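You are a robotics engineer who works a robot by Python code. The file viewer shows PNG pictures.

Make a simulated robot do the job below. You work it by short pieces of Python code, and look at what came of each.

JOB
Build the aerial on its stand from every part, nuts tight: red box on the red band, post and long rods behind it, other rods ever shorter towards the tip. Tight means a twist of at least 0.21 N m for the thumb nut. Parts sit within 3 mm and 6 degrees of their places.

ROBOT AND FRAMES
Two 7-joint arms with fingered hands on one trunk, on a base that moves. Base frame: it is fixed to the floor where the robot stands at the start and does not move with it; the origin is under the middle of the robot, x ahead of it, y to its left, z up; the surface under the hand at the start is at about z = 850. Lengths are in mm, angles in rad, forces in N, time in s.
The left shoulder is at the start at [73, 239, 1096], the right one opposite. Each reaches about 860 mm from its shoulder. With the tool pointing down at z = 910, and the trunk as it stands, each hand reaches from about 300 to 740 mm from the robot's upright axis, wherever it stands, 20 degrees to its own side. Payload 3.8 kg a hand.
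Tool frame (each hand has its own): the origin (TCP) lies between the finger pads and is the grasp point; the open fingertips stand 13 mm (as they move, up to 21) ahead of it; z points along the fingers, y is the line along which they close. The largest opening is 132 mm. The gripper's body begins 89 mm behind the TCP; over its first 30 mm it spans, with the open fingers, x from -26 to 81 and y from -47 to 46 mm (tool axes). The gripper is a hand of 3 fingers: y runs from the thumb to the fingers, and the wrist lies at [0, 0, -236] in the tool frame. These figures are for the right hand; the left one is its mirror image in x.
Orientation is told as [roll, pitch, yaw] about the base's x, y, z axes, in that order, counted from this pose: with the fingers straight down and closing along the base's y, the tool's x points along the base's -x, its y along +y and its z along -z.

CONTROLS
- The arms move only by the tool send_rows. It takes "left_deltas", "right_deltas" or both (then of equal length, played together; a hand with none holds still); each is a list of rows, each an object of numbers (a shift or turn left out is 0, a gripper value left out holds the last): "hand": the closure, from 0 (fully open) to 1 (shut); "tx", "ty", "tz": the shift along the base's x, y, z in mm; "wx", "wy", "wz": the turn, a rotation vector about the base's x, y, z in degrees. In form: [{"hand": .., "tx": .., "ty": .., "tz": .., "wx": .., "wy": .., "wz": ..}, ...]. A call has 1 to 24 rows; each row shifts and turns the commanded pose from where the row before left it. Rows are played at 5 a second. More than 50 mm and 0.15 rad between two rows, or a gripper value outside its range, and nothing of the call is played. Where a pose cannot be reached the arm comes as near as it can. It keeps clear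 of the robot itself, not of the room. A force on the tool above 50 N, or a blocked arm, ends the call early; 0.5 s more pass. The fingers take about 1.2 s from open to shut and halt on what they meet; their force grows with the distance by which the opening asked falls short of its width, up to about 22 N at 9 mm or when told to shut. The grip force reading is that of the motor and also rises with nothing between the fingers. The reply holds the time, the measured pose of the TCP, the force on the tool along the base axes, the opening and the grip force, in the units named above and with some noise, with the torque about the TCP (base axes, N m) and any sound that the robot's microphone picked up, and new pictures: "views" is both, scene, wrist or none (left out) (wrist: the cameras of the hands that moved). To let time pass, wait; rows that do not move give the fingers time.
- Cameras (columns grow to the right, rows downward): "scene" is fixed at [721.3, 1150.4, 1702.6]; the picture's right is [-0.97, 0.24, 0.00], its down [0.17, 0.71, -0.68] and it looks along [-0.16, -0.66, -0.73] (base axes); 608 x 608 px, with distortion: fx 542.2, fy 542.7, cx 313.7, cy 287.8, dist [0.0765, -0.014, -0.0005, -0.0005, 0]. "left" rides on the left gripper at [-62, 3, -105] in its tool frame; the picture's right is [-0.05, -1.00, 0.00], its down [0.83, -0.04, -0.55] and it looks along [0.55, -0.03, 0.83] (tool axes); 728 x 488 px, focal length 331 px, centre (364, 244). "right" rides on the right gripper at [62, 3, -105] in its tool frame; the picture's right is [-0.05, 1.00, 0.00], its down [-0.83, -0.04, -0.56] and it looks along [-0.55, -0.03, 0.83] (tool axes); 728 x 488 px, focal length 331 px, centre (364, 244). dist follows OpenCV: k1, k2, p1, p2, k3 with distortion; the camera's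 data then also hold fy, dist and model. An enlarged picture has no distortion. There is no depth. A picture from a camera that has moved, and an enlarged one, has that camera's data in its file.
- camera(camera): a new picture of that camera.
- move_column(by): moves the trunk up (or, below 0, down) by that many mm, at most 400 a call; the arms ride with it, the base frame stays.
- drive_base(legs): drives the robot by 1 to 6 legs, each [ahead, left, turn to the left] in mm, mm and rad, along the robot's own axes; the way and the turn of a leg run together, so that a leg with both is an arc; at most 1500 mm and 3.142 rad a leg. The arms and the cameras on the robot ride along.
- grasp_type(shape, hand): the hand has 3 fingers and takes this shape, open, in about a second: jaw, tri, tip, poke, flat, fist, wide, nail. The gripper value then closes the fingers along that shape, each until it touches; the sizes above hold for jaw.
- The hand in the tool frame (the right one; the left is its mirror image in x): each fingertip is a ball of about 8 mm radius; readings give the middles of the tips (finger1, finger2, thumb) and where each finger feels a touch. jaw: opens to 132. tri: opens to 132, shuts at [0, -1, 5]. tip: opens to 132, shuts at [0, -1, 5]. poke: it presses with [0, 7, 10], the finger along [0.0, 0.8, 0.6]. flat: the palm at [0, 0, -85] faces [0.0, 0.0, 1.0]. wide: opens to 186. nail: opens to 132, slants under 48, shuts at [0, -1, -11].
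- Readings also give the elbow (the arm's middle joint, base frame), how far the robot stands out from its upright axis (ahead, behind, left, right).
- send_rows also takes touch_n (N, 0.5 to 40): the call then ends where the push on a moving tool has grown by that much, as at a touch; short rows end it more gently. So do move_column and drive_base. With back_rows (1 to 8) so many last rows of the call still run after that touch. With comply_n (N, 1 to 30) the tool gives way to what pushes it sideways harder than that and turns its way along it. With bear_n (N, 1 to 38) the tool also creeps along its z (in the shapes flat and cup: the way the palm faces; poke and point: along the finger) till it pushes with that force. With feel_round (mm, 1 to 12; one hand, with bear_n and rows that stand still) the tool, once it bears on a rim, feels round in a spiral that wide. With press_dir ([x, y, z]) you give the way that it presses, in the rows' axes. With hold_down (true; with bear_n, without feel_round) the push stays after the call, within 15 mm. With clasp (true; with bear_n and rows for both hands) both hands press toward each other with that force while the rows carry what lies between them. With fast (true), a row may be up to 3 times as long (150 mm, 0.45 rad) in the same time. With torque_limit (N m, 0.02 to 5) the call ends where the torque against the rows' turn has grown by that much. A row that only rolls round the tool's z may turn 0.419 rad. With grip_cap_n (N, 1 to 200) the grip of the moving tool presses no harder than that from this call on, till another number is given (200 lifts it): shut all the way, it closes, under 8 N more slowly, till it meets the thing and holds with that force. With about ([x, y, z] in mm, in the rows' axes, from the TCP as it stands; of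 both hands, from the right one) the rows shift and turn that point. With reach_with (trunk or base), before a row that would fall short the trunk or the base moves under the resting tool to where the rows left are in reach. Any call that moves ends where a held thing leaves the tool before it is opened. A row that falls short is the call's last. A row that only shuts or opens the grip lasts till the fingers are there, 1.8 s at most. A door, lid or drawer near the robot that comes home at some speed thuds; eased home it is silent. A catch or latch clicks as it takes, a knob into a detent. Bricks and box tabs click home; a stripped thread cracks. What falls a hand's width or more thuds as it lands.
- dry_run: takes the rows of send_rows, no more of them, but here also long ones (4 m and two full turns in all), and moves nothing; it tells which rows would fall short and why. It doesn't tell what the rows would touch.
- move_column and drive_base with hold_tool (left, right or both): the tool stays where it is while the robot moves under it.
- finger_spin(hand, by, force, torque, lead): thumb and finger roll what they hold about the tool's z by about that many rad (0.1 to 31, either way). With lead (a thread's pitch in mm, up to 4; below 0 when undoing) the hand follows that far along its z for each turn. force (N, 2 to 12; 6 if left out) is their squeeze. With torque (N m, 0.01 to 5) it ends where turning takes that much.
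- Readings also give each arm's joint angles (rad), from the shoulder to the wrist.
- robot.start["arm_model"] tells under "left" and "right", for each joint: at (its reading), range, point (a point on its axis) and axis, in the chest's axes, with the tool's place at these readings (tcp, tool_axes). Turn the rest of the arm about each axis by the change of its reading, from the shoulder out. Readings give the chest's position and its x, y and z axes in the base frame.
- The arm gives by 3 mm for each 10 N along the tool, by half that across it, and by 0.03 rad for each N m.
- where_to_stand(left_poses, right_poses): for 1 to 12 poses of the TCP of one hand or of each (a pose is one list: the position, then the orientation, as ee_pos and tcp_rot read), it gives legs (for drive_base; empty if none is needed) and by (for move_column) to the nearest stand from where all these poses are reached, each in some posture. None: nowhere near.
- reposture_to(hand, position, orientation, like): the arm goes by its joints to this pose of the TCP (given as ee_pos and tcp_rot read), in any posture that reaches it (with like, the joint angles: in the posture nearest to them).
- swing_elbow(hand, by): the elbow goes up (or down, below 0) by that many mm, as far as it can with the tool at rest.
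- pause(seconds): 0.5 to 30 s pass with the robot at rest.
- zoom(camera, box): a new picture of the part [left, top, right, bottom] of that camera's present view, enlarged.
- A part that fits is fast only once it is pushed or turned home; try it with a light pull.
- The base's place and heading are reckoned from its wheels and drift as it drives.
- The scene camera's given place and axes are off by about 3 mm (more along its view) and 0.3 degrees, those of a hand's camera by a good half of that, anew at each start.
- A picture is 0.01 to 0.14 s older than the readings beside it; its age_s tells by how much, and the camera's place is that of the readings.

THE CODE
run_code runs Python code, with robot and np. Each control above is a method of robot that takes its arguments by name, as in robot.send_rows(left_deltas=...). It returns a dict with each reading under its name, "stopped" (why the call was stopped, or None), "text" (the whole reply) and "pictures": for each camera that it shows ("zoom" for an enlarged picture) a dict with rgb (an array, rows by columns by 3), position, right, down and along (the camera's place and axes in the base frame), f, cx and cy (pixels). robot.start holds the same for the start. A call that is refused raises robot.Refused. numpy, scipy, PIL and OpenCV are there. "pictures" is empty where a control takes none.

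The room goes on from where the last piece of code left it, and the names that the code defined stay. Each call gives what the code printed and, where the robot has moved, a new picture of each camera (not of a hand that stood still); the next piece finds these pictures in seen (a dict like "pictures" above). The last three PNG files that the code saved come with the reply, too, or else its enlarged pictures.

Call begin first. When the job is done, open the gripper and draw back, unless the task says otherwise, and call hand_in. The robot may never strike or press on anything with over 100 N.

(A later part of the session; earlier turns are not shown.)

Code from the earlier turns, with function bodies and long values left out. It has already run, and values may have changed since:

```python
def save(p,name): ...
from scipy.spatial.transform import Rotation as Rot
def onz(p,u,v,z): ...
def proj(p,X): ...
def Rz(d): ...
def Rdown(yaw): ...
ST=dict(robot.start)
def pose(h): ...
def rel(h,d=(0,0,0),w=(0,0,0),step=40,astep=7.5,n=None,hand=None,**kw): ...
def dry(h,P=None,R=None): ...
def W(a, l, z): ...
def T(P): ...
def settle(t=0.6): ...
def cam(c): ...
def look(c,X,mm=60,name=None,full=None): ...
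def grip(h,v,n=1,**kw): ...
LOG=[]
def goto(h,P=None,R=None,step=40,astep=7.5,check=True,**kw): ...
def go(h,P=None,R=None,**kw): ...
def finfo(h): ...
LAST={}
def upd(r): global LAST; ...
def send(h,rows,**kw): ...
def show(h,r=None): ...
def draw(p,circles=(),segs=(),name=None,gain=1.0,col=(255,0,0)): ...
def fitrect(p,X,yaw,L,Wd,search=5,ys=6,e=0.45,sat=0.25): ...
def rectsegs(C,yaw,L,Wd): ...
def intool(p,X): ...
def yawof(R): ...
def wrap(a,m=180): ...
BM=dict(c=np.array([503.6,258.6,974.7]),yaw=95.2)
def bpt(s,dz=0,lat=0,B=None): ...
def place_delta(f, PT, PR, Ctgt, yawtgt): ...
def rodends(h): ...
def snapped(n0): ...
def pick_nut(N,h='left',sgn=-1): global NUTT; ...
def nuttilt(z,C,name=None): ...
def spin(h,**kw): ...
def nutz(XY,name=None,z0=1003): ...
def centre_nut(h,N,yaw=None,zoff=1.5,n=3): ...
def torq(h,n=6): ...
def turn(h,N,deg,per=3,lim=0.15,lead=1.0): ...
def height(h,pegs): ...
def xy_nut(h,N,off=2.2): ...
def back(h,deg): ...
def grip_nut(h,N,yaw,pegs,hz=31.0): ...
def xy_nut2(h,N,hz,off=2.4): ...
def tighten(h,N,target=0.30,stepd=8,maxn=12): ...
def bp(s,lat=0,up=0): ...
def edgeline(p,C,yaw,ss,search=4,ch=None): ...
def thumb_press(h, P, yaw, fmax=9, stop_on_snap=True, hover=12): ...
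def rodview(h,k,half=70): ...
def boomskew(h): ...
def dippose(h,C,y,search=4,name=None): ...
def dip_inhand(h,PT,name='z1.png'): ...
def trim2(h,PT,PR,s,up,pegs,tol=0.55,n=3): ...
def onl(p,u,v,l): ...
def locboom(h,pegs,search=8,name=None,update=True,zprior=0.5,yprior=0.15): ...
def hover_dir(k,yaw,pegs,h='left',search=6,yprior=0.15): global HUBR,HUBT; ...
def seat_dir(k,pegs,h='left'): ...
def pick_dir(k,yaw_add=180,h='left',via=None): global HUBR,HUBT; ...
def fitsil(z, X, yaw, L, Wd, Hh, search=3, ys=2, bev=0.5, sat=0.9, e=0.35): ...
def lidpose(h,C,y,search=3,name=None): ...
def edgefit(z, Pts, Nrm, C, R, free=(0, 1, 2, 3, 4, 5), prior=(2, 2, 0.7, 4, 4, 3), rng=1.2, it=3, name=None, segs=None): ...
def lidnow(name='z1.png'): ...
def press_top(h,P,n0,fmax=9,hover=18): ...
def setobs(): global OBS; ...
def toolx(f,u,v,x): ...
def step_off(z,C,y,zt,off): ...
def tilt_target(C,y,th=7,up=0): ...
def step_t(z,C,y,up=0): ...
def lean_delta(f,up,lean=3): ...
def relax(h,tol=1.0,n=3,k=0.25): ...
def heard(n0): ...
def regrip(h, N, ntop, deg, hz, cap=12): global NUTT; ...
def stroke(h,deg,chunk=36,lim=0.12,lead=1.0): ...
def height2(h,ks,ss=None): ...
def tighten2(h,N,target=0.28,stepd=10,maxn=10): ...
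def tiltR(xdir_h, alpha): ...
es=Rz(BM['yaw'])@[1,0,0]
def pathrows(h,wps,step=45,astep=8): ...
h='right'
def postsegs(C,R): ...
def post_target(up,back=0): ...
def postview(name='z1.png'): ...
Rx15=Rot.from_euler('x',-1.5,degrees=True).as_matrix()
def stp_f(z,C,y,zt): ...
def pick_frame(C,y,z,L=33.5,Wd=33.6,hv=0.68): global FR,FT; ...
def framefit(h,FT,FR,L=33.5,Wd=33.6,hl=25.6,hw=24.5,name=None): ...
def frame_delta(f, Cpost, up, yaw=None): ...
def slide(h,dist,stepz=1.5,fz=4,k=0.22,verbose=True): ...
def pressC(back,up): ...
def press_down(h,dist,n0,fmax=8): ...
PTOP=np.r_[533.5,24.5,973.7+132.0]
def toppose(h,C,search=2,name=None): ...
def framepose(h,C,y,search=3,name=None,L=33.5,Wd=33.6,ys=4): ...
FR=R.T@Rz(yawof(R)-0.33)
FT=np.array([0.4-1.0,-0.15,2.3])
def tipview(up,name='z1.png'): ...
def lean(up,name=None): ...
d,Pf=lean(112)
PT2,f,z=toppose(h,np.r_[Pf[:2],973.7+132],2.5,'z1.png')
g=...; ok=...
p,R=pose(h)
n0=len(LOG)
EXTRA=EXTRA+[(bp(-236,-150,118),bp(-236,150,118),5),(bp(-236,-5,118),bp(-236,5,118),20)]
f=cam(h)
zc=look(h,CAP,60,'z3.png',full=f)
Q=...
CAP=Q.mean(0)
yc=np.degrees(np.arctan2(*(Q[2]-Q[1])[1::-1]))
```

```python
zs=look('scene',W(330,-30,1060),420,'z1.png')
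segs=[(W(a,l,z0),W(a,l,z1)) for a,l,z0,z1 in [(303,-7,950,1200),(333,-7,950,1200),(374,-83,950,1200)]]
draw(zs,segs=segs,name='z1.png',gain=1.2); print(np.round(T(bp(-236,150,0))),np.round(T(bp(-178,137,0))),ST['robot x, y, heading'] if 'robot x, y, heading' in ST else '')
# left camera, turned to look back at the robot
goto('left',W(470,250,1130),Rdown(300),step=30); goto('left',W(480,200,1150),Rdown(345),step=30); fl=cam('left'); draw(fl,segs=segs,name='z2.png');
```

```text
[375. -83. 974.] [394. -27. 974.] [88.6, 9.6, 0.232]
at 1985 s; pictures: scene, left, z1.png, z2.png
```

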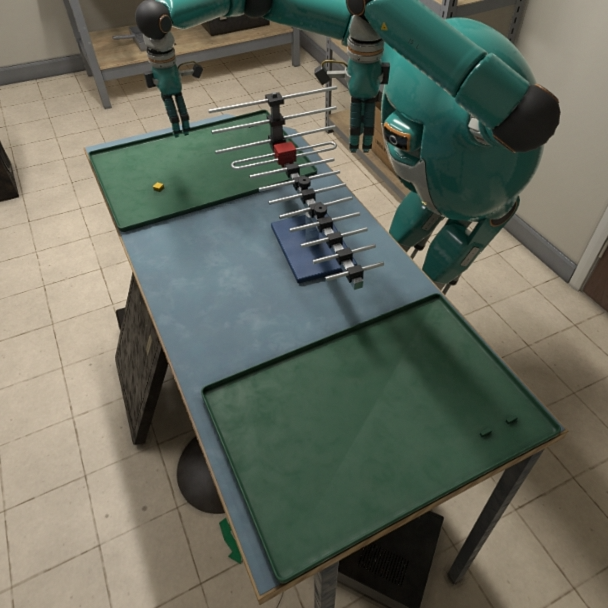

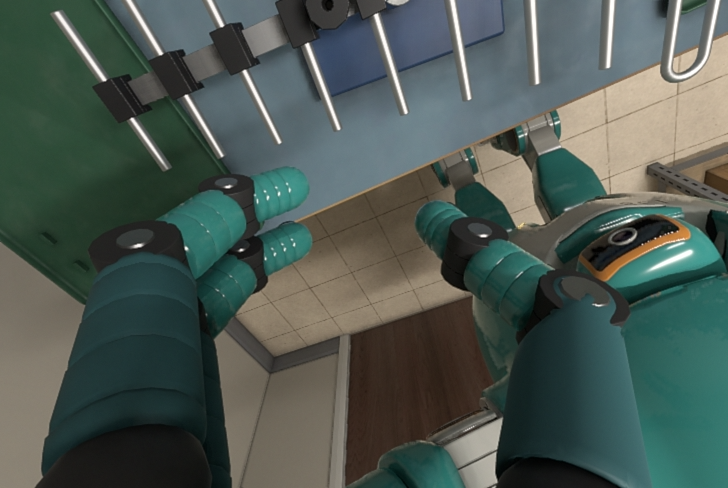

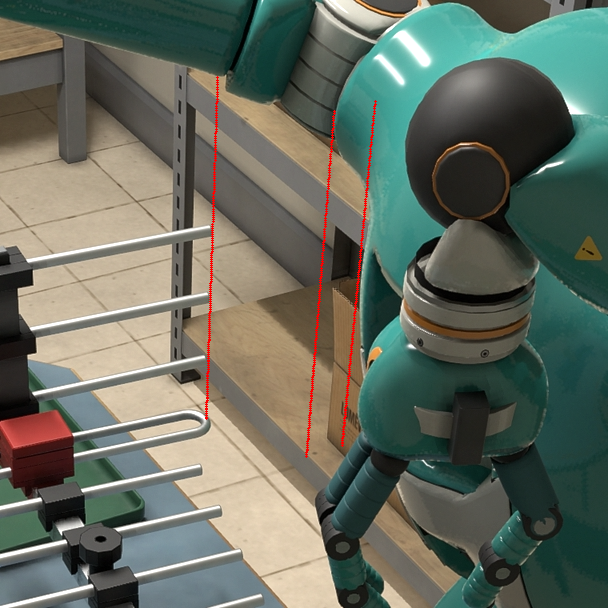

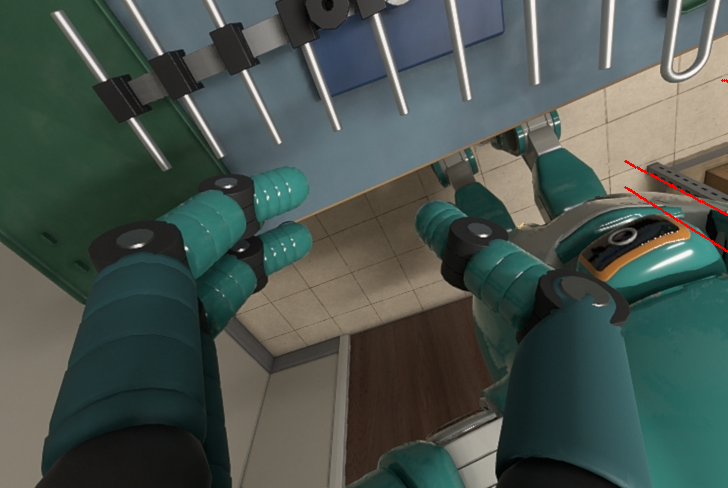

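```python
goto('left',W(470,340,1130),Rdown(270),step=30)
r=upd(robot.drive_base(legs=[[30,0,0]])); print(r['stopped'],r['robot x, y, heading'])
h='right'
for yy in (yc,yc-90): print(round(yy),dry(h,np.r_[CAP[:2],867],Rdown(yy))[:200])
```

```text
None [116.1, 20.3, 0.228]
51 every row is in reach
right fingertips at the last pose, as now bent (base frame): [[804.0, -26.0, 862.0], [820.0, -8.0, 863.0], [858.0, -54.0, 864.0]]
-39 every row is in reach
right fingertips at the last pose, as now bent (base frame): [[844.0, -4.0, 862.0], [862.0, -20.0, 863.0], [816.0, -59.0, 864.0]]
at 1989 s; pictures: scene, right, left
```

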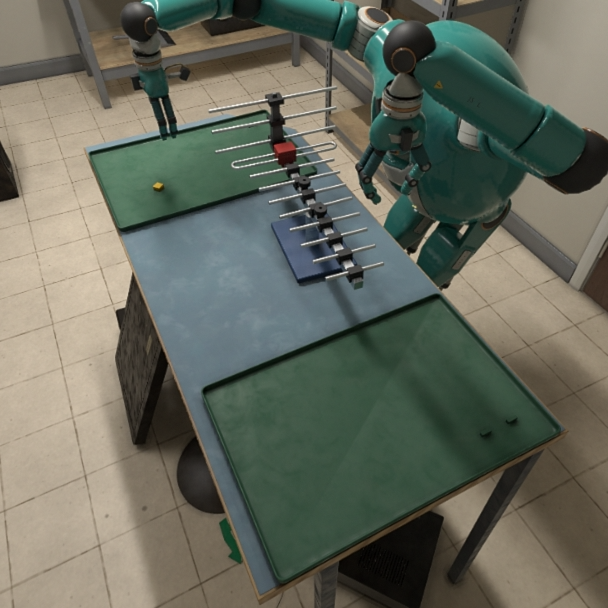

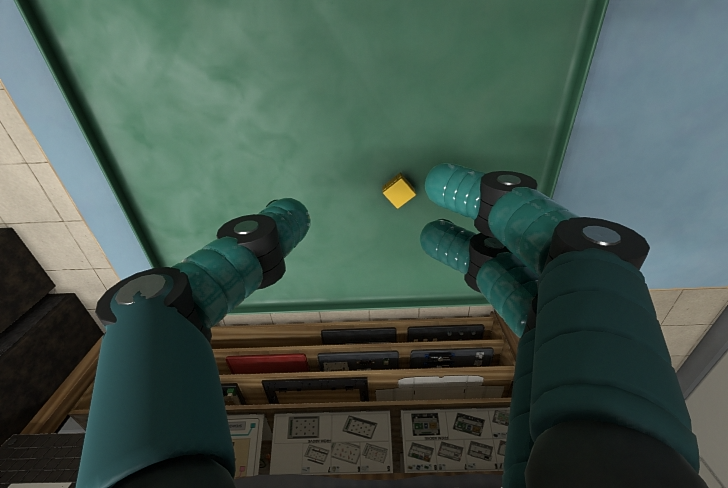

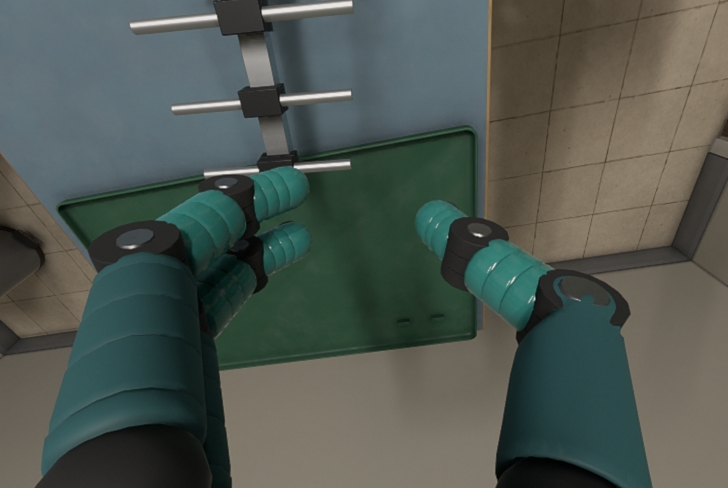

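```python
def cappose(h,C,y,search=3,name=None,ys=4):
    f=cam(h); z=look(h,C,40,full=f); C2,y2,s=fitrect(z,C,y,18.7,18.7,search=search,ys=ys,sat=0.5,e=0.35)
    if name: draw(z,segs=rectsegs(C2,y2,18.7,18.7)+rectsegs(C2-[0,0,12],y2,18.7,18.7),name=name,gain=1)
    print('cap',C2,round(y2,1),s,'in tool',intool(z,C2),'dyaw',round(wrap(y2-yawof(z['tool'][1]),90),1)); return C2,y2,z,s
n0=len(LOG); send(h,[dict(hand=0.77)]); goto(h,np.r_[CAP[:2],960],Rdown(yc)@Rx15,step=20); print(ST[h+'_elbow'],np.round(T(np.array(ST[h+'_elbow']))))
goto(h,np.r_[CAP[:2],895],step=10); settle(); print(np.round(T(np.array(ST[h+'_elbow']))),ST[h+'_joint angles'])
CAP,yc,z,s=cappose(h,CAP,yc,5,'z1.png')
def stp_c(z,C,y,zt):
    p,R=z['tool']; Rn=Rdown(yawof(R)+wrap(y-yawof(R),90))@Rx15; w=np.degrees(Rot.from_matrix(Rn@R.T).as_rotvec()); w[np.abs(w)<0.5]=0
    return np.r_[C[:2],zt]-Rn@np.array([-0.6,0.5,0])-p,w
d,w=stp_c(z,CAP,yc,873); rel(h,d*[1,1,0],w); r=rel(h,d*[0,0,1],step=3,touch_n=3); settle()
for i in range(3):
    CAP,yc,z,s=cappose(h,CAP,yc,2); d,w=stp_c(z,CAP,yc,873)
    if np.abs(d[:2]).max()<0.7 and np.abs(w).max()<1: break
    rel(h,d*[.7,.7,0],w,n=2); settle()
r=rel(h,(0,0,-9),step=0.7,touch_n=2); settle(); show(h); finfo(h)
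grip(h,1.0,3,grip_cap_n=7); settle(); show(h); finfo(h)
CAP,yc,z,s=cappose(h,CAP,yc,2,'z2.png',ys=8); CT=intool(z,CAP)
rel(h,(0,0,15),step=3); settle(); show(h); finfo(h); p,R=cam(h)['tool']
C,y,z,s=cappose(h,p+R@CT,yc,2,'z3.png',ys=8); print(heard(n0))
```

```text
[564.9, -153.4, 1161.1] [ 515. -278. 1161.]
[ 518. -292. 1137.] [2.011, 0.691, -1.545, 0.578, 1.843, -1.548, -1.923]
cap [833.14 -36.8  866.  ] 51.6 0.97 in tool [ 1.83 -1.25 29.42] dyaw 0.4
cap [833.94 -37.1  866.  ] 51.5 0.96 in tool [-1.29  0.85  7.67] dyaw 0.4
cap [833.94 -37.1  866.  ] 51.4 0.96 in tool [-1.33  0.96  7.78] dyaw 0.3
cap [833.44 -36.6  866.  ] 51.6 0.96 in tool [-0.37  0.5   6.61] dyaw 0.3
STOPPED: stopped in row 9 (right hand): the force on the tool changed by as much as was asked; the commanded pose now l
right pos [833.1 -37.5 869.2] rpy [ 1.5  0.2 51.2] F [-0.26 -0.02  1.65] T [-0.08, -0.03, -0.03] gap 29.2 gf 0.1
  tips [[12.7, 23.3, 5.0], [-12.5, 22.5, 5.3], [0.0, -24.1, 4.0]] touch [None, None, [-1.7, -27.8, 16.0]]
right pos [833.3 -37.8 868.9] rpy [ 1.6  0.2 51.1] F [ 0.15 -0.14  1.26] T [0.01, -0.04, 0.01] gap 14.6 gf 5.0
  tips [[12.0, 17.6, 5.1], [-11.4, 15.8, 5.3], [0.2, -15.7, 3.8]] touch [[7.5, 11.0, 5.5], [-11.0, 8.9, 4.9], [-1.1, -10.3, 6.6]]
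cap [832.84 -36.4  866.  ] 44.8 0.88 in tool [-1.22  0.52  3.72] dyaw -6.4
right pos [831.9 -37.5 883.3] rpy [ 1.6  0.2 51.1] F [ 0.04 -0.11  0.08] T [0.0, 0.01, -0.03] gap 14.6 gf 4.7
  tips [[12.0, 17.6, 5.1], [-11.4, 15.8, 5.3], [0.2, -15.7, 3.8]] touch [[8.1, 10.5, 4.9], [-11.1, 9.6, 5.0], [-1.2, -9.1, 4.4]]
cap [832.91 -35.99 879.94] 44.6 0.86 in tool [-1.22  0.52  3.72] dyaw -6.5
[]
at 2006 s; pictures: scene, right, z1.png, z2.png, z3.png
```

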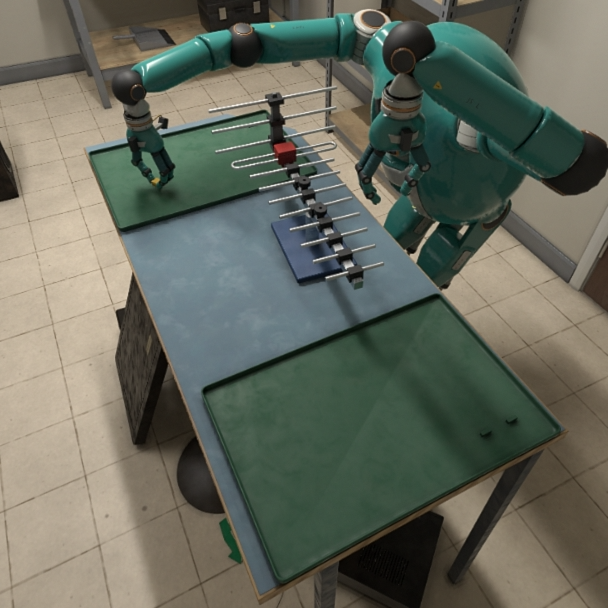

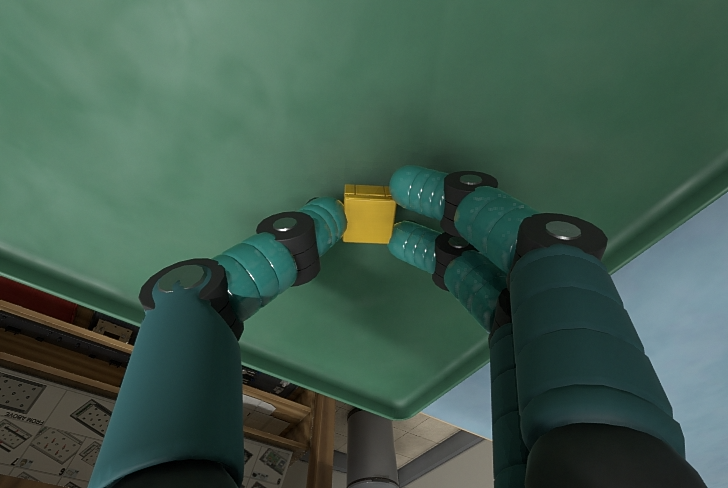

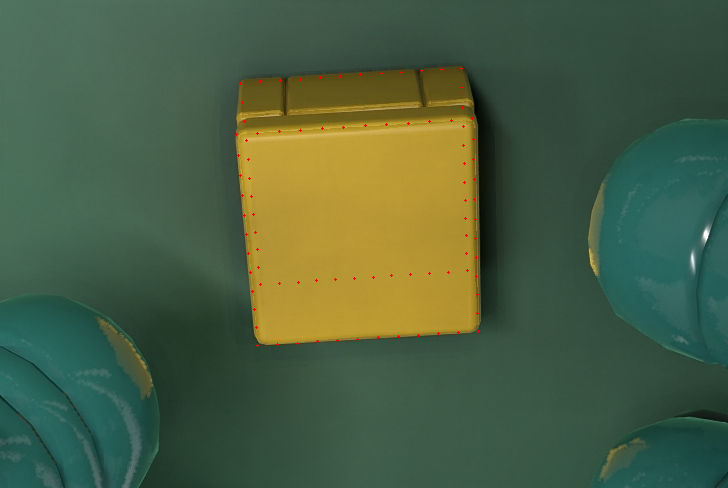

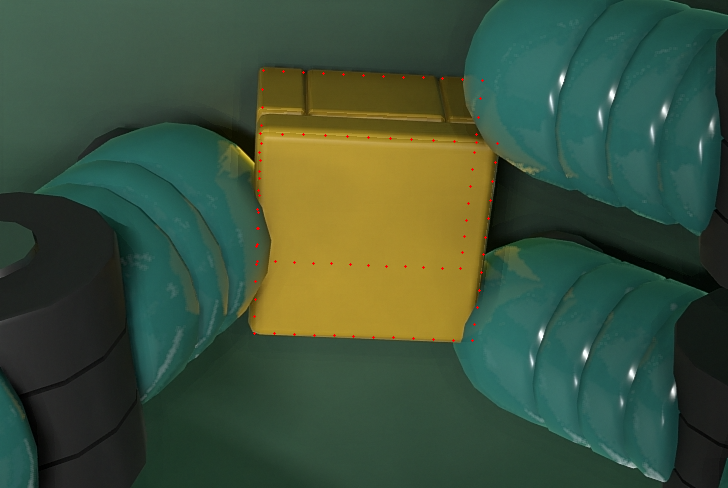

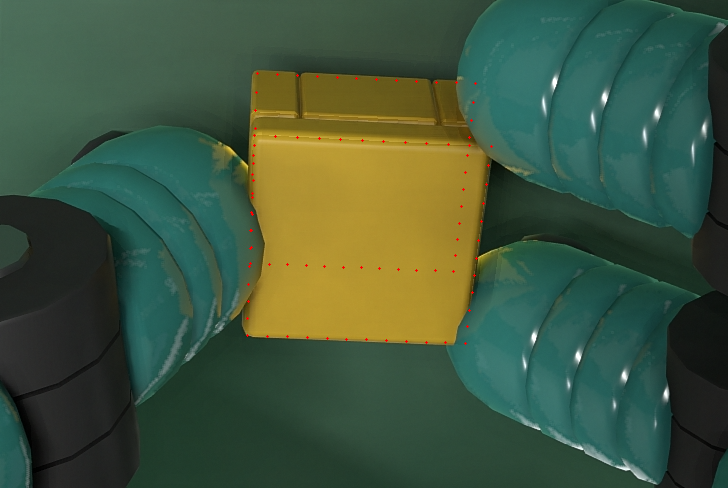

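```python
settle(2); p,R=cam(h)['tool']; C,y,z,s=cappose(h,p+R@CT,y,2); R=z['tool'][1]; CR=R.T@Rz(y); CT=intool(z,C)
goto(h,W(760,-270,960),step=15); goto(h,W(680,-280,1150),Rdown(20)@Rx15,step=20)
r=upd(robot.drive_base(legs=[[-30,0,0]])); print(r['stopped'],r['robot x, y, heading']); finfo(h)
def cap_delta(f,Pf,up):
    return place_delta(f,CT+[-0.25,0,-1.0]+CR@[0,0,-12],CR,np.r_[Pf[:2],973.7+up],BM['yaw']+90)
f=cam(h); d,w=cap_delta(f,PTOP,132+22); p,R=pose(h); goto(h,p+d,Rot.from_rotvec(np.radians(w)).as_matrix()@R,step=15); settle(); show(h); finfo(h)
p,R=cam(h)['tool']; Rb=R@CR; C,y,z,s=cappose(h,p+R@CT,np.degrees(np.arctan2(Rb[1,0],Rb[0,0])),2,'z1.png')
B,f=locboom(h,[1,2,3,4],search=4,yprior=0.5,update=False); Pf=bpt(-236,B=B); print(cap_delta(f,Pf,154))
Cf=np.r_[Pf[:2],973.7+124]; z=look(h,Cf+[0,0,12],60,full=f); draw(z,segs=rectsegs(Cf,BM['yaw'],33.6,33.6)+rectsegs(Cf+[0,0,8],BM['yaw'],7.7,7.7),name='z2.png',gain=1.5);
```

```text
cap [832.9  -35.99 879.84] 44.8 0.86 in tool [-1.22  0.52  3.72] dyaw -6.3
None [82.4, 10.8, 0.23]
  tips [[12.0, 17.6, 5.1], [-12.3, 15.9, 5.4], [0.2, -15.7, 3.8]] touch [[6.4, 12.5, 5.6], [-10.8, 9.5, 5.4], [-0.3, -8.5, 3.0]]
right pos [ 531.    21.6 1142.8] rpy [ 1.4  0.1 13.4] F [-0.02  0.37 -0.16] T [-0.04, 0.04, 0.04] gap 14.7 gf 4.8
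  tips [[12.1, 15.1, 4.3], [-12.5, 15.1, 4.4], [0.2, -15.7, 3.8]] touch [[7.1, 11.1, 5.0], [-11.2, 8.9, 5.1], [-1.3, -8.7, 4.0]]
cap [ 533.35   22.11 1139.22] 3.4 0.78 in tool [-1.76  0.18  3.72] dyaw -10.0
boom [1, 2, 4] [504.41 259.25 973.93  97.13] max res/sigma 0.6
(array([ 0.72,  2.73, -0.53]), array([ 0.05, -0.02,  0.15]))
at 2018 s; pictures: scene, right, left, z1.png, z2.png
```

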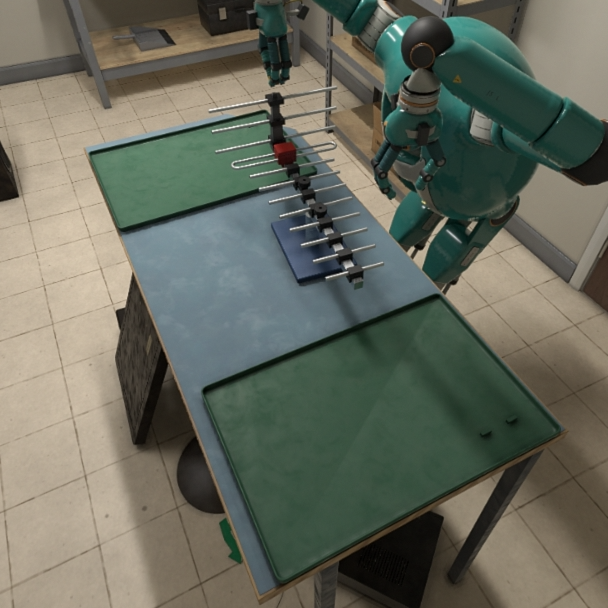

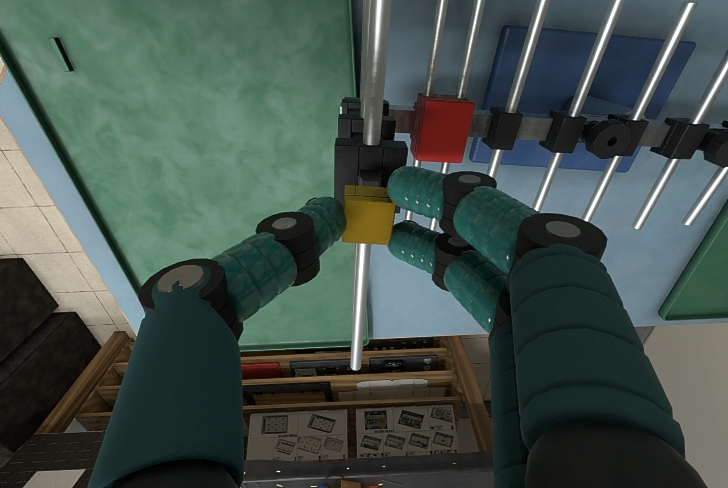

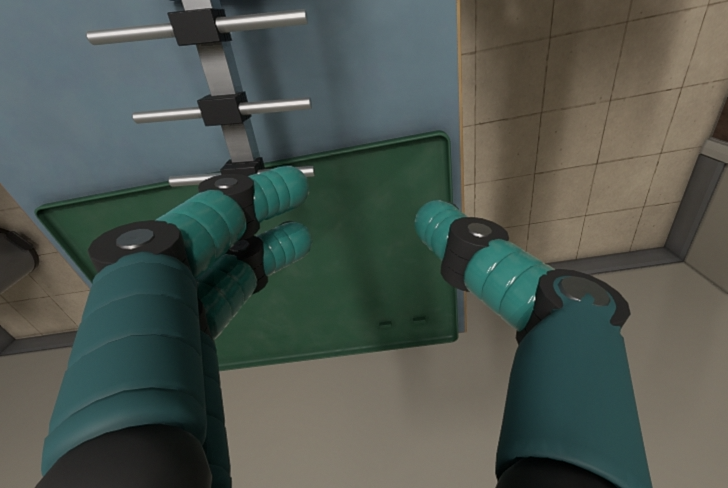

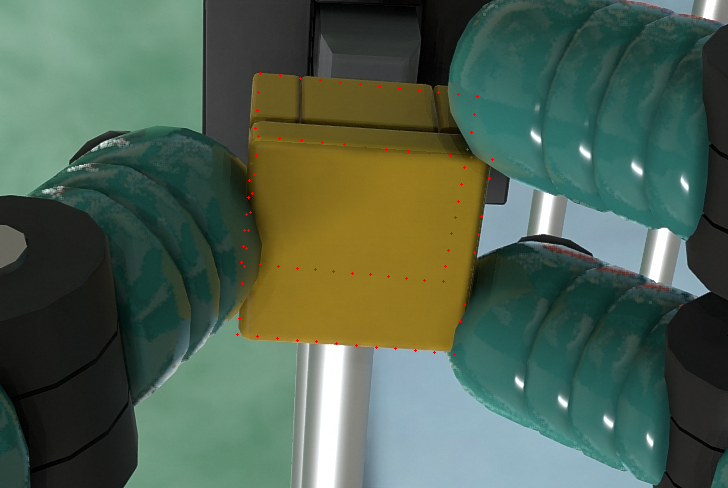

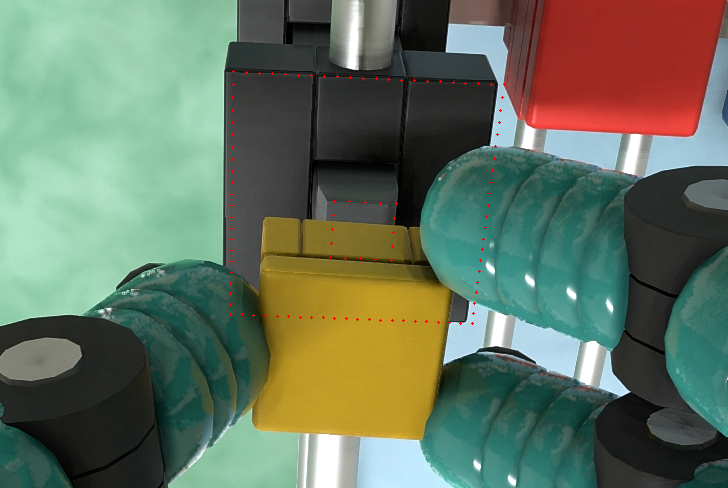

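```python
def cap_trim(up,name='z1.png'):
    global CT,CR
    p,R=cam(h)['tool']; Rb=R@CR; C,y,z,s=cappose(h,p+R@CT,np.degrees(np.arctan2(Rb[1,0],Rb[0,0])),1.5); CT=intool(z,C); CR=z['tool'][1].T@Rz(y)
    B,f=locboom(h,[1,2,3,4],search=4,yprior=0.2,update=False); Pf=bpt(-236,B=B)-0.5*es; d,w=cap_delta(f,Pf,up); print('trim',d,w)
    Cf=np.r_[Pf[:2],973.7+124]; z=look(h,Cf+[0,0,12],50,full=f); p,R=z['tool']
    draw(z,segs=rectsegs(Cf,BM['yaw'],33.6,33.6)+rectsegs(Cf,BM['yaw'],33.6,11.4)+rectsegs(p+R@CT,y,18.7,18.7),name=name,gain=1.5); return d,w
d,w=cap_trim(135.5,'z2.png'); rel(h,d*[1,1,0],w,n=2); r=rel(h,d*[0,0,1],step=3,touch_n=2); settle()
d,w=cap_trim(135.5)
```

```text
cap [ 533.35   22.11 1139.22] 3.7 0.78 in tool [-1.76  0.18  3.72] dyaw -9.7
boom [1, 2, 4] [504.37 259.26 973.91  97.17] max res/sigma 0.6
trim [  0.36   2.35 -19.02] [-0.   -0.    3.55]
cap [ 532.66   24.7  1119.01] 7.2 0.85 in tool [-1.66  0.21  3.72] dyaw -9.8
boom [1, 2, 4] [503.75 257.66 973.6   97.13] max res/sigma 0.3
trim [ 0.21 -1.76  1.19] [ 0.   -0.    0.04]
at 2022 s; pictures: scene, right, z2.png, z1.png
```

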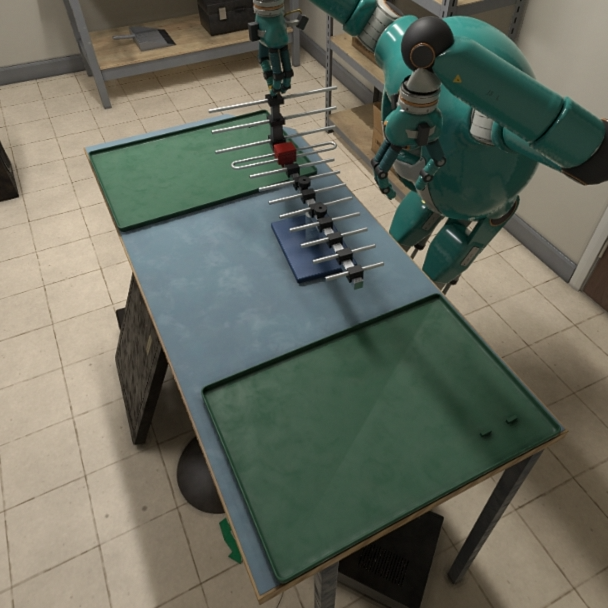

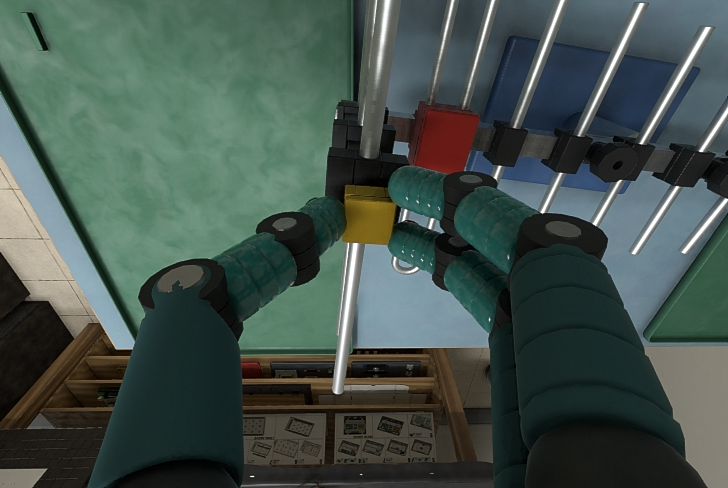

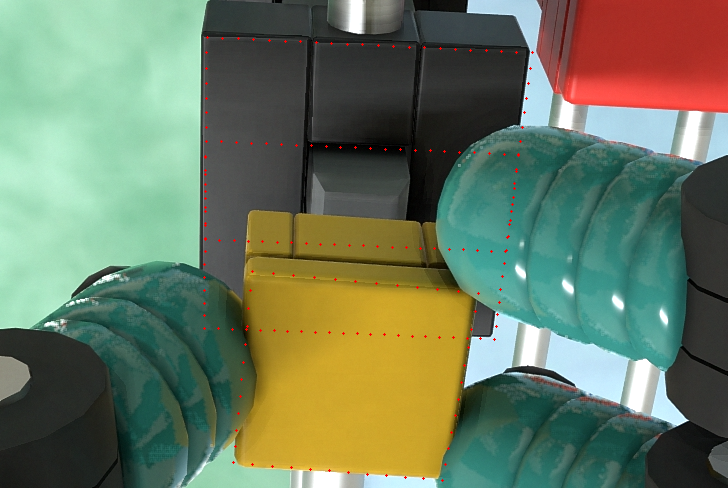

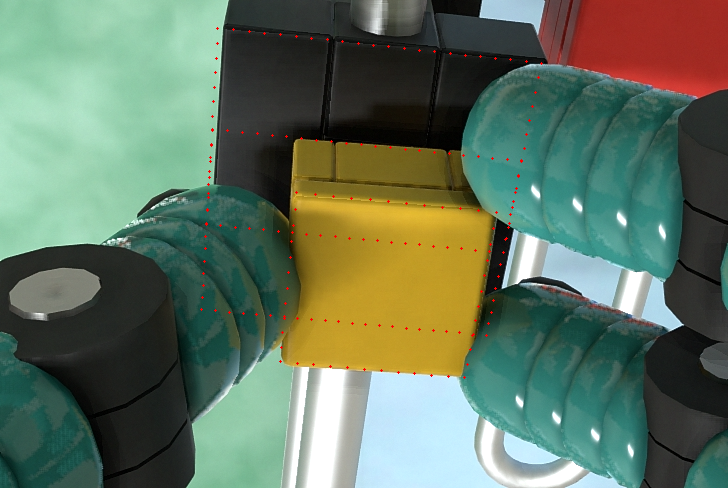

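```python
rel(h,(0.25,-1.1,0),n=2); settle(); d,w=cap_trim(134.3,'z2.png')
n0=len(LOG); g,ok=slide(h,9.5,stepz=1.0,fz=1.2); print(g,ok); finfo(h)
p,R=pose(h); print('cap bottom',(p+R@(CT+[0,0,11]))[2]-973.7,heard(n0)); z=look(h,p,50,'z1.png')
```

```text
cap [ 533.98   24.14 1119.36] 7.4 0.85 in tool [-1.66  0.21  3.72] dyaw -9.6
boom [1, 2, 4] [504.6  259.48 973.8   97.17] max res/sigma 0.5
trim [-0.12  0.64 -0.36] [ 0.   -0.   -0.17]
 z 1122.0 F [ 0.21  0.2  -0.35] T [-0.02, -0.03, 0.01]
 z 1121.6 F [-0.03 -0.43 -0.38] T [-0.02, 0.01, 0.01]
 z 1119.3 F [-0.08  0.    0.18] T [0.0, 0.03, 0.04]
 z 1119.4 F [-0.38  0.16  0.36] T [-0.05, 0.0, -0.01]
 z 1119.0 F [ 0.33 -0.21 -0.21] T [0.01, -0.02, 0.04]
 z 1116.8 F [0.06 0.07 0.21] T [0.02, 0.0, -0.02]
 z 1116.7 F [ 0.37 -0.11  0.34] T [-0.03, -0.03, -0.01]
 z 1116.0 F [ 0.02 -0.21 -0.48] T [-0.03, -0.01, 0.03]
 z 1115.0 F [-0.14 -0.24 -0.04] T [-0.01, -0.01, 0.02]
 z 1113.1 F [0.12 0.42 0.15] T [-0.02, -0.04, 0.01]
9.5 True
  tips [[12.1, 15.1, 4.3], [-12.5, 15.1, 4.4], [0.2, -15.7, 3.8]] touch [[7.1, 12.1, 4.3], [-10.9, 9.3, 5.1], [-1.3, -8.9, 3.7]]
cap bottom 124.6929263113243 []
at 2034 s; pictures: scene, right, z2.png, z1.png
```

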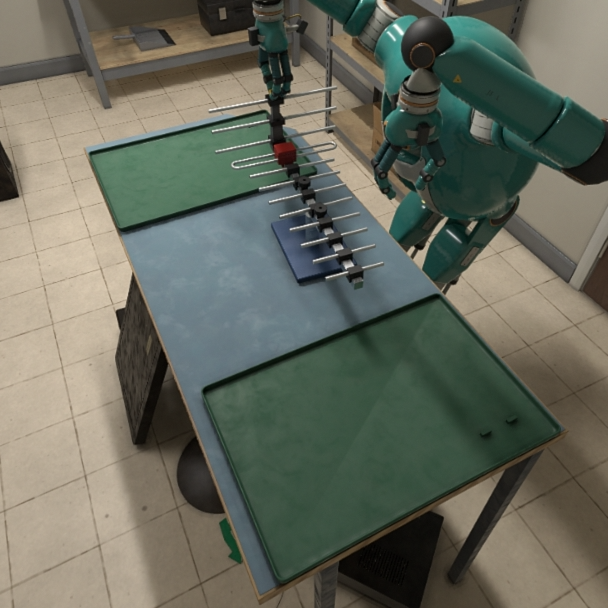

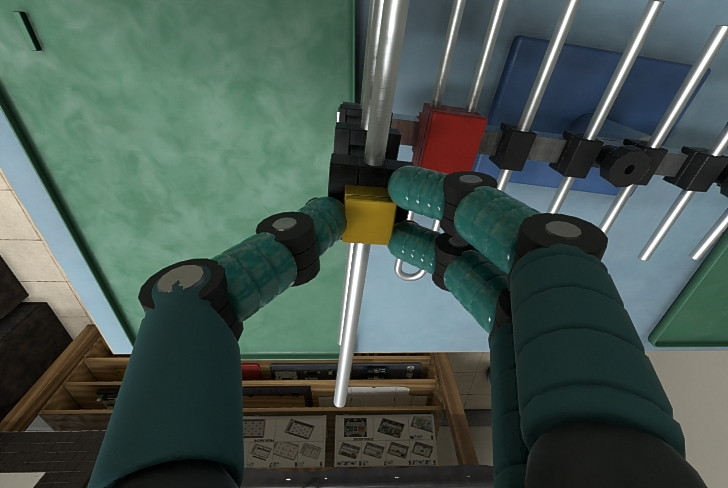

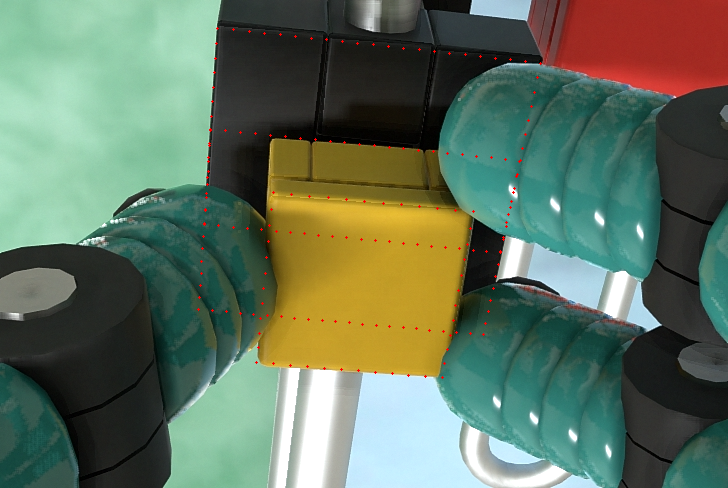

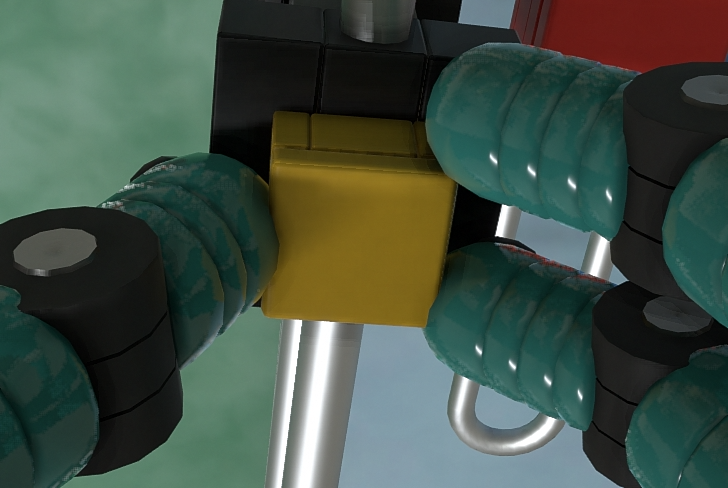

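```python
grip(h,0.78,3,grip_cap_n=200); settle(); r=rel(h,(0,0,22),step=3,touch_n=2.5); settle(); print(heard(n0))
Cc,y,z,s=cappose(h,np.r_[Pf[:2],973.7+136],BM['yaw']-90,2,'z1.png'); 
B,f=locboom(h,[1,2,3,4],search=3,yprior=0.2,update=False); print('cap - foot',Rz(BM['yaw']).T@(Cc-bpt(-236,B=B)),wrap(y-BM['yaw'],90))
grip(h,1.0,2); settle(); finfo(h); t2=np.array(ST[h+'_fingertips'][1]); p,R=z['tool']
tgt=Cc-R@np.array([t2[0],t2[1]+2.0,t2[2]+9.4])+[0,0,4]; rel(h,(tgt-p)*[1,1,0],step=4); rel(h,(0,0,tgt[2]-p[2]),step=2,touch_n=2); settle(); show(h)
def gentle_press(h,n0,fmax=7,maxn=22):
    for i in range(maxn):
        r=send(h,[dict(tz=-0.55),{},{},{}]); F=np.array(r[h+'_mean force']); print(' z',pose(h)[0][2],F,LAST.get(h+'_touch'))
        if np.hypot(*F[:2])>0.6: send(h,[dict(tx=float(np.clip(F[0]*.25,-.5,.5)),ty=float(np.clip(F[1]*.25,-.5,.5)))])
        if F[2]>fmax or (snapped(n0) and F[2]>5): break
    print(heard(n0))
gentle_press(h,n0); zs=look('scene',Cc,120,'z2.png')
```

```text
[]
cap [ 534.12   24.08 1109.7 ] 8.3 0.91 in tool [-1.99 -0.79 27.79] dyaw -8.7
boom [1, 2, 4] [504.6  259.43 973.93  97.14] max res/sigma 0.8
cap - foot [ -1.2   -0.04 135.77] 1.0999999999999943
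  tips [[12.9, 3.2, 3.3], [-12.0, 2.2, 5.6], [-0.5, -2.1, 2.1]] touch None
right pos [ 523.4   16.5 1127.3] rpy [ 1.4  0.1 17.1] F [-0.03  0.04 -0.06] T [0.0, 0.01, -0.03] gap 0.1 gf 21.7
 z 1125.7 [-0.27 -0.07 -0.18] None
 z 1126.1 [ 0.04  0.05 -0.1 ] None
 z 1126.1 [ 0.01 -0.23 -0.39] None
 z 1125.6 [-0.05 -0.41  0.25] None
 z 1125.6 [-0.12  0.22  0.72] None
 z 1125.3 [-0.79  0.35  2.64] None
 z 1125.1 [-0.49  0.57  2.47] None
 z 1123.3 [-0.18  0.45  4.77] None
 z 1123.1 [-0.12  1.17  3.92] None
 z 1123.0 [0.36 0.83 6.76] None
 z 1123.0 [-0.32  0.37  6.47] None
  > heard : snap
 z 1123.0 [-0.22  0.69  8.65] None
['heard: snap']
at 2059 s; pictures: scene, right, z1.png, z2.png
```

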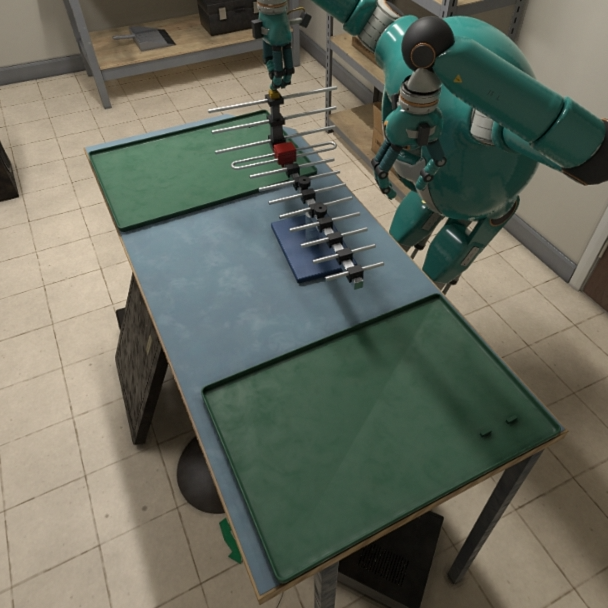

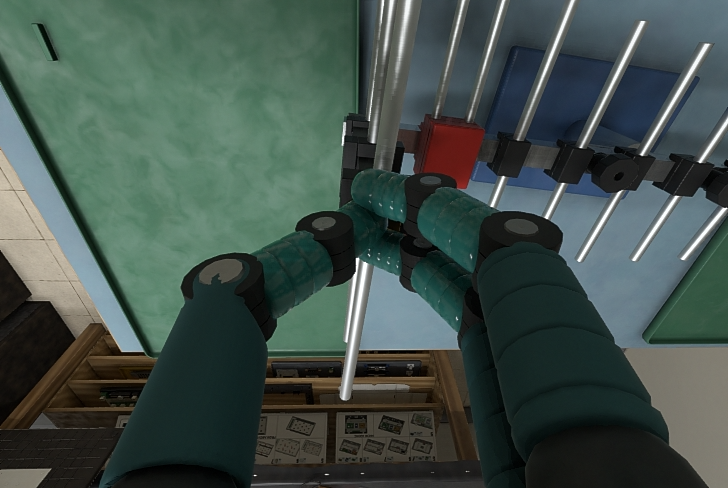

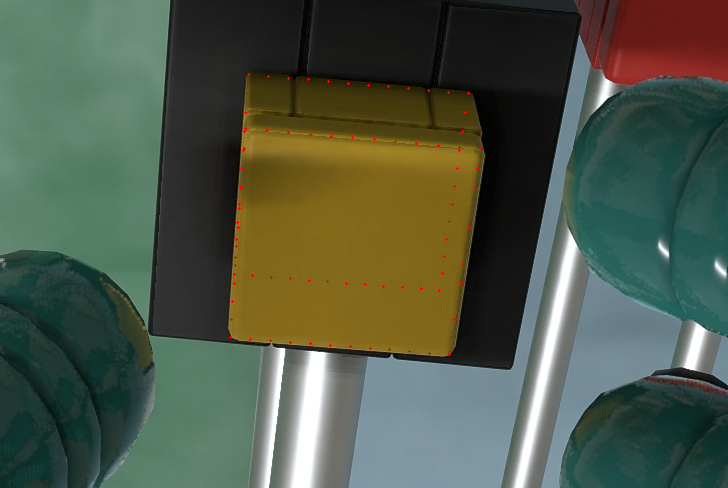

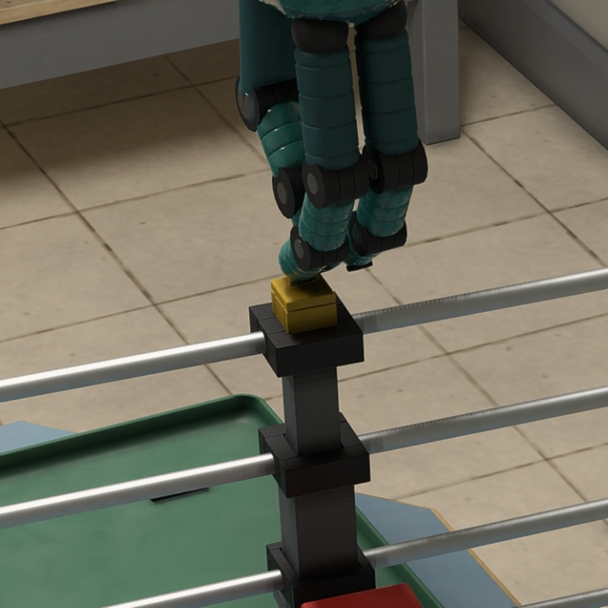

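```python
n0=len(LOG)
for i in range(8):
    r=send(h,[dict(tz=0.8),{},{},{}]); F=np.array(r[h+'_mean force']); print(F)
    if F[2]<0.4: break
    if np.hypot(*F[:2])>0.6: send(h,[dict(tx=float(F[0]*.25),ty=float(F[1]*.25))])
rel(h,(0,0,25),step=5); send(h,[dict(hand=0.6),{}]); print(heard(n0))
goto(h,np.r_[Pf[:2],1150],Rdown(BM['yaw']-90)@Rx15,step=10); settle()
B,f=locboom(h,[1,2,3,4],search=3,yprior=0.2,update=False); Pf=bpt(-236,B=B)
Cc,y,z,s=cappose(h,np.r_[Pf[:2],973.7+136],BM['yaw']-90,2,'z1.png'); print('cap - foot',Rz(BM['yaw']).T@(Cc-Pf))
for uv in [(479,147),(481,24),(660,26),(652,177)]: pass
save(f,'z2.png')
```

```text
[0.12 0.13 6.71]
[-0.21  0.84  5.4 ]
[0.17 0.49 4.64]
[-0.26  0.34  2.76]
[-0.04 -0.01  1.23]
[0.13 0.01 0.03]
[]
boom [1, 2, 4] [504.18 260.35 973.98  97.25] max res/sigma 1.0
cap [ 534.57   25.34 1109.7 ] 8.0 0.89 in tool [ 0.27 -1.01 38.67] dyaw 0.7
cap - foot [ -0.97  -0.48 135.72]
at 2071 s; pictures: scene, right, z1.png, z2.png
```

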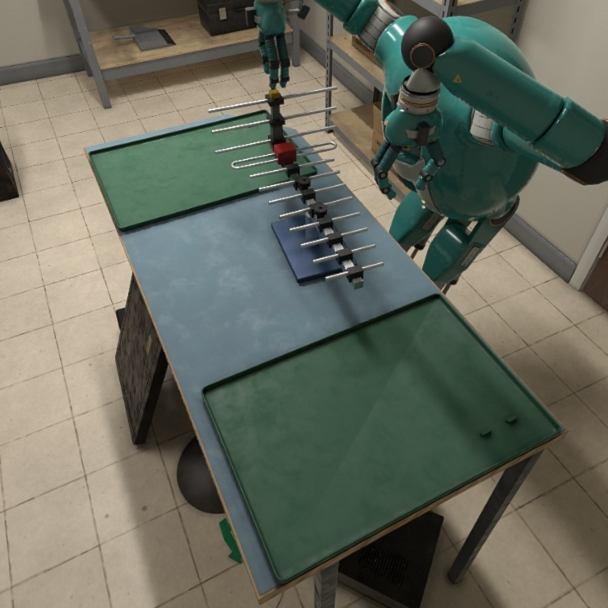

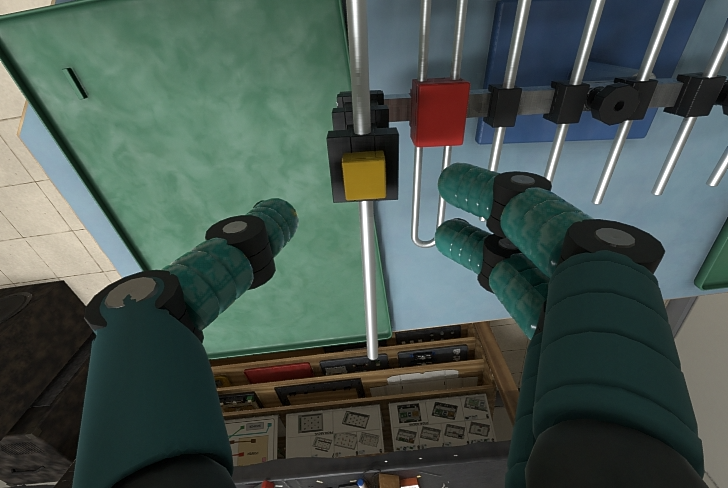

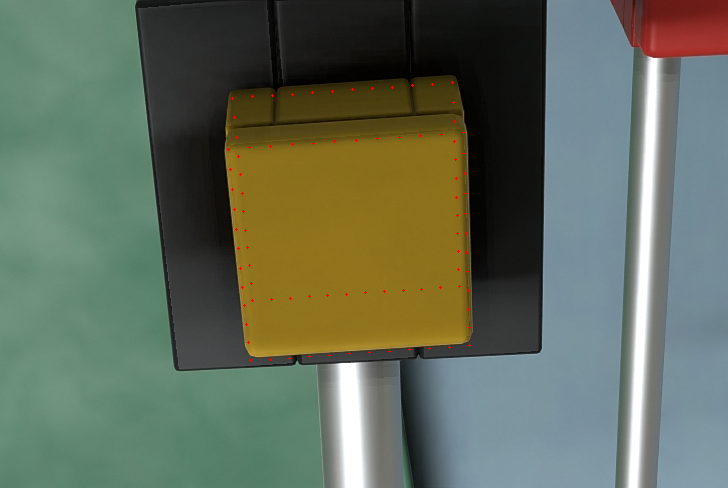

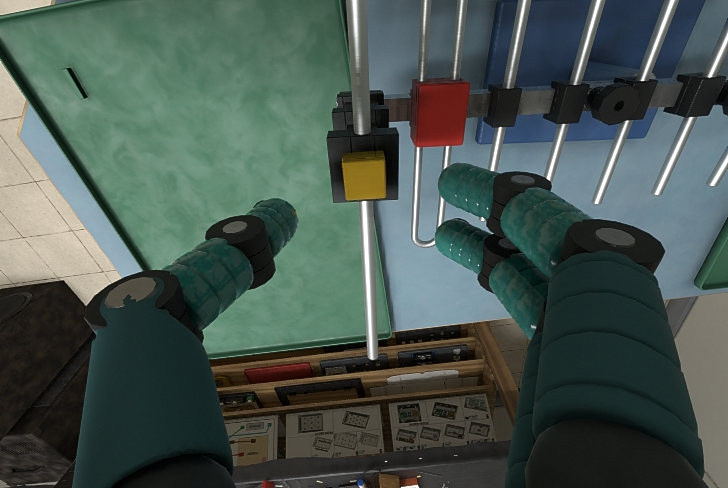

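```python
n0=len(LOG); p,R=pose(h); tgt=np.r_[(Pf-0.4*es)[:2],973.7+91]
rel(h,(tgt-p)*[1,1,0],n=2); r=rel(h,(0,0,tgt[2]-p[2]),step=4,touch_n=2); settle(); show(h)
if not r['stopped']:
    for v in (0.7,0.77,0.81,0.83): r=send(h,[dict(hand=v),{},{}]); print(v,r[h+'_finger_gap'],r[h+'_mean force'],r.get(h+'_touch'))
    finfo(h); z=look(h,np.r_[Pf[:2],973.7+80],75,'z1.png'); zs=look('scene',np.r_[Pf[:2],973.7+90],150,'z2.png'); print(heard(n0))
```

```text
right pos [ 534.2   25.9 1064.7] rpy [ 1.2 -0.3  7.3] F [-0.12 -0.26 -0.27] T [0.01, -0.02, -0.01] gap 51.3 gf 0.1
0.7 38.8 [0.16, 0.02, 0.19] None
0.77 30.5 [-0.12, 0.13, 0.02] None
0.81 24.3 [-0.12, -0.07, 0.1] None
0.83 21.5 [-0.27, -0.06, 0.12] None
  tips [[11.9, 18.9, 6.5], [-11.3, 19.4, 6.0], [-0.2, -19.9, 4.5]] touch None
[]
at 2081 s; pictures: scene, right, z1.png, z2.png
```

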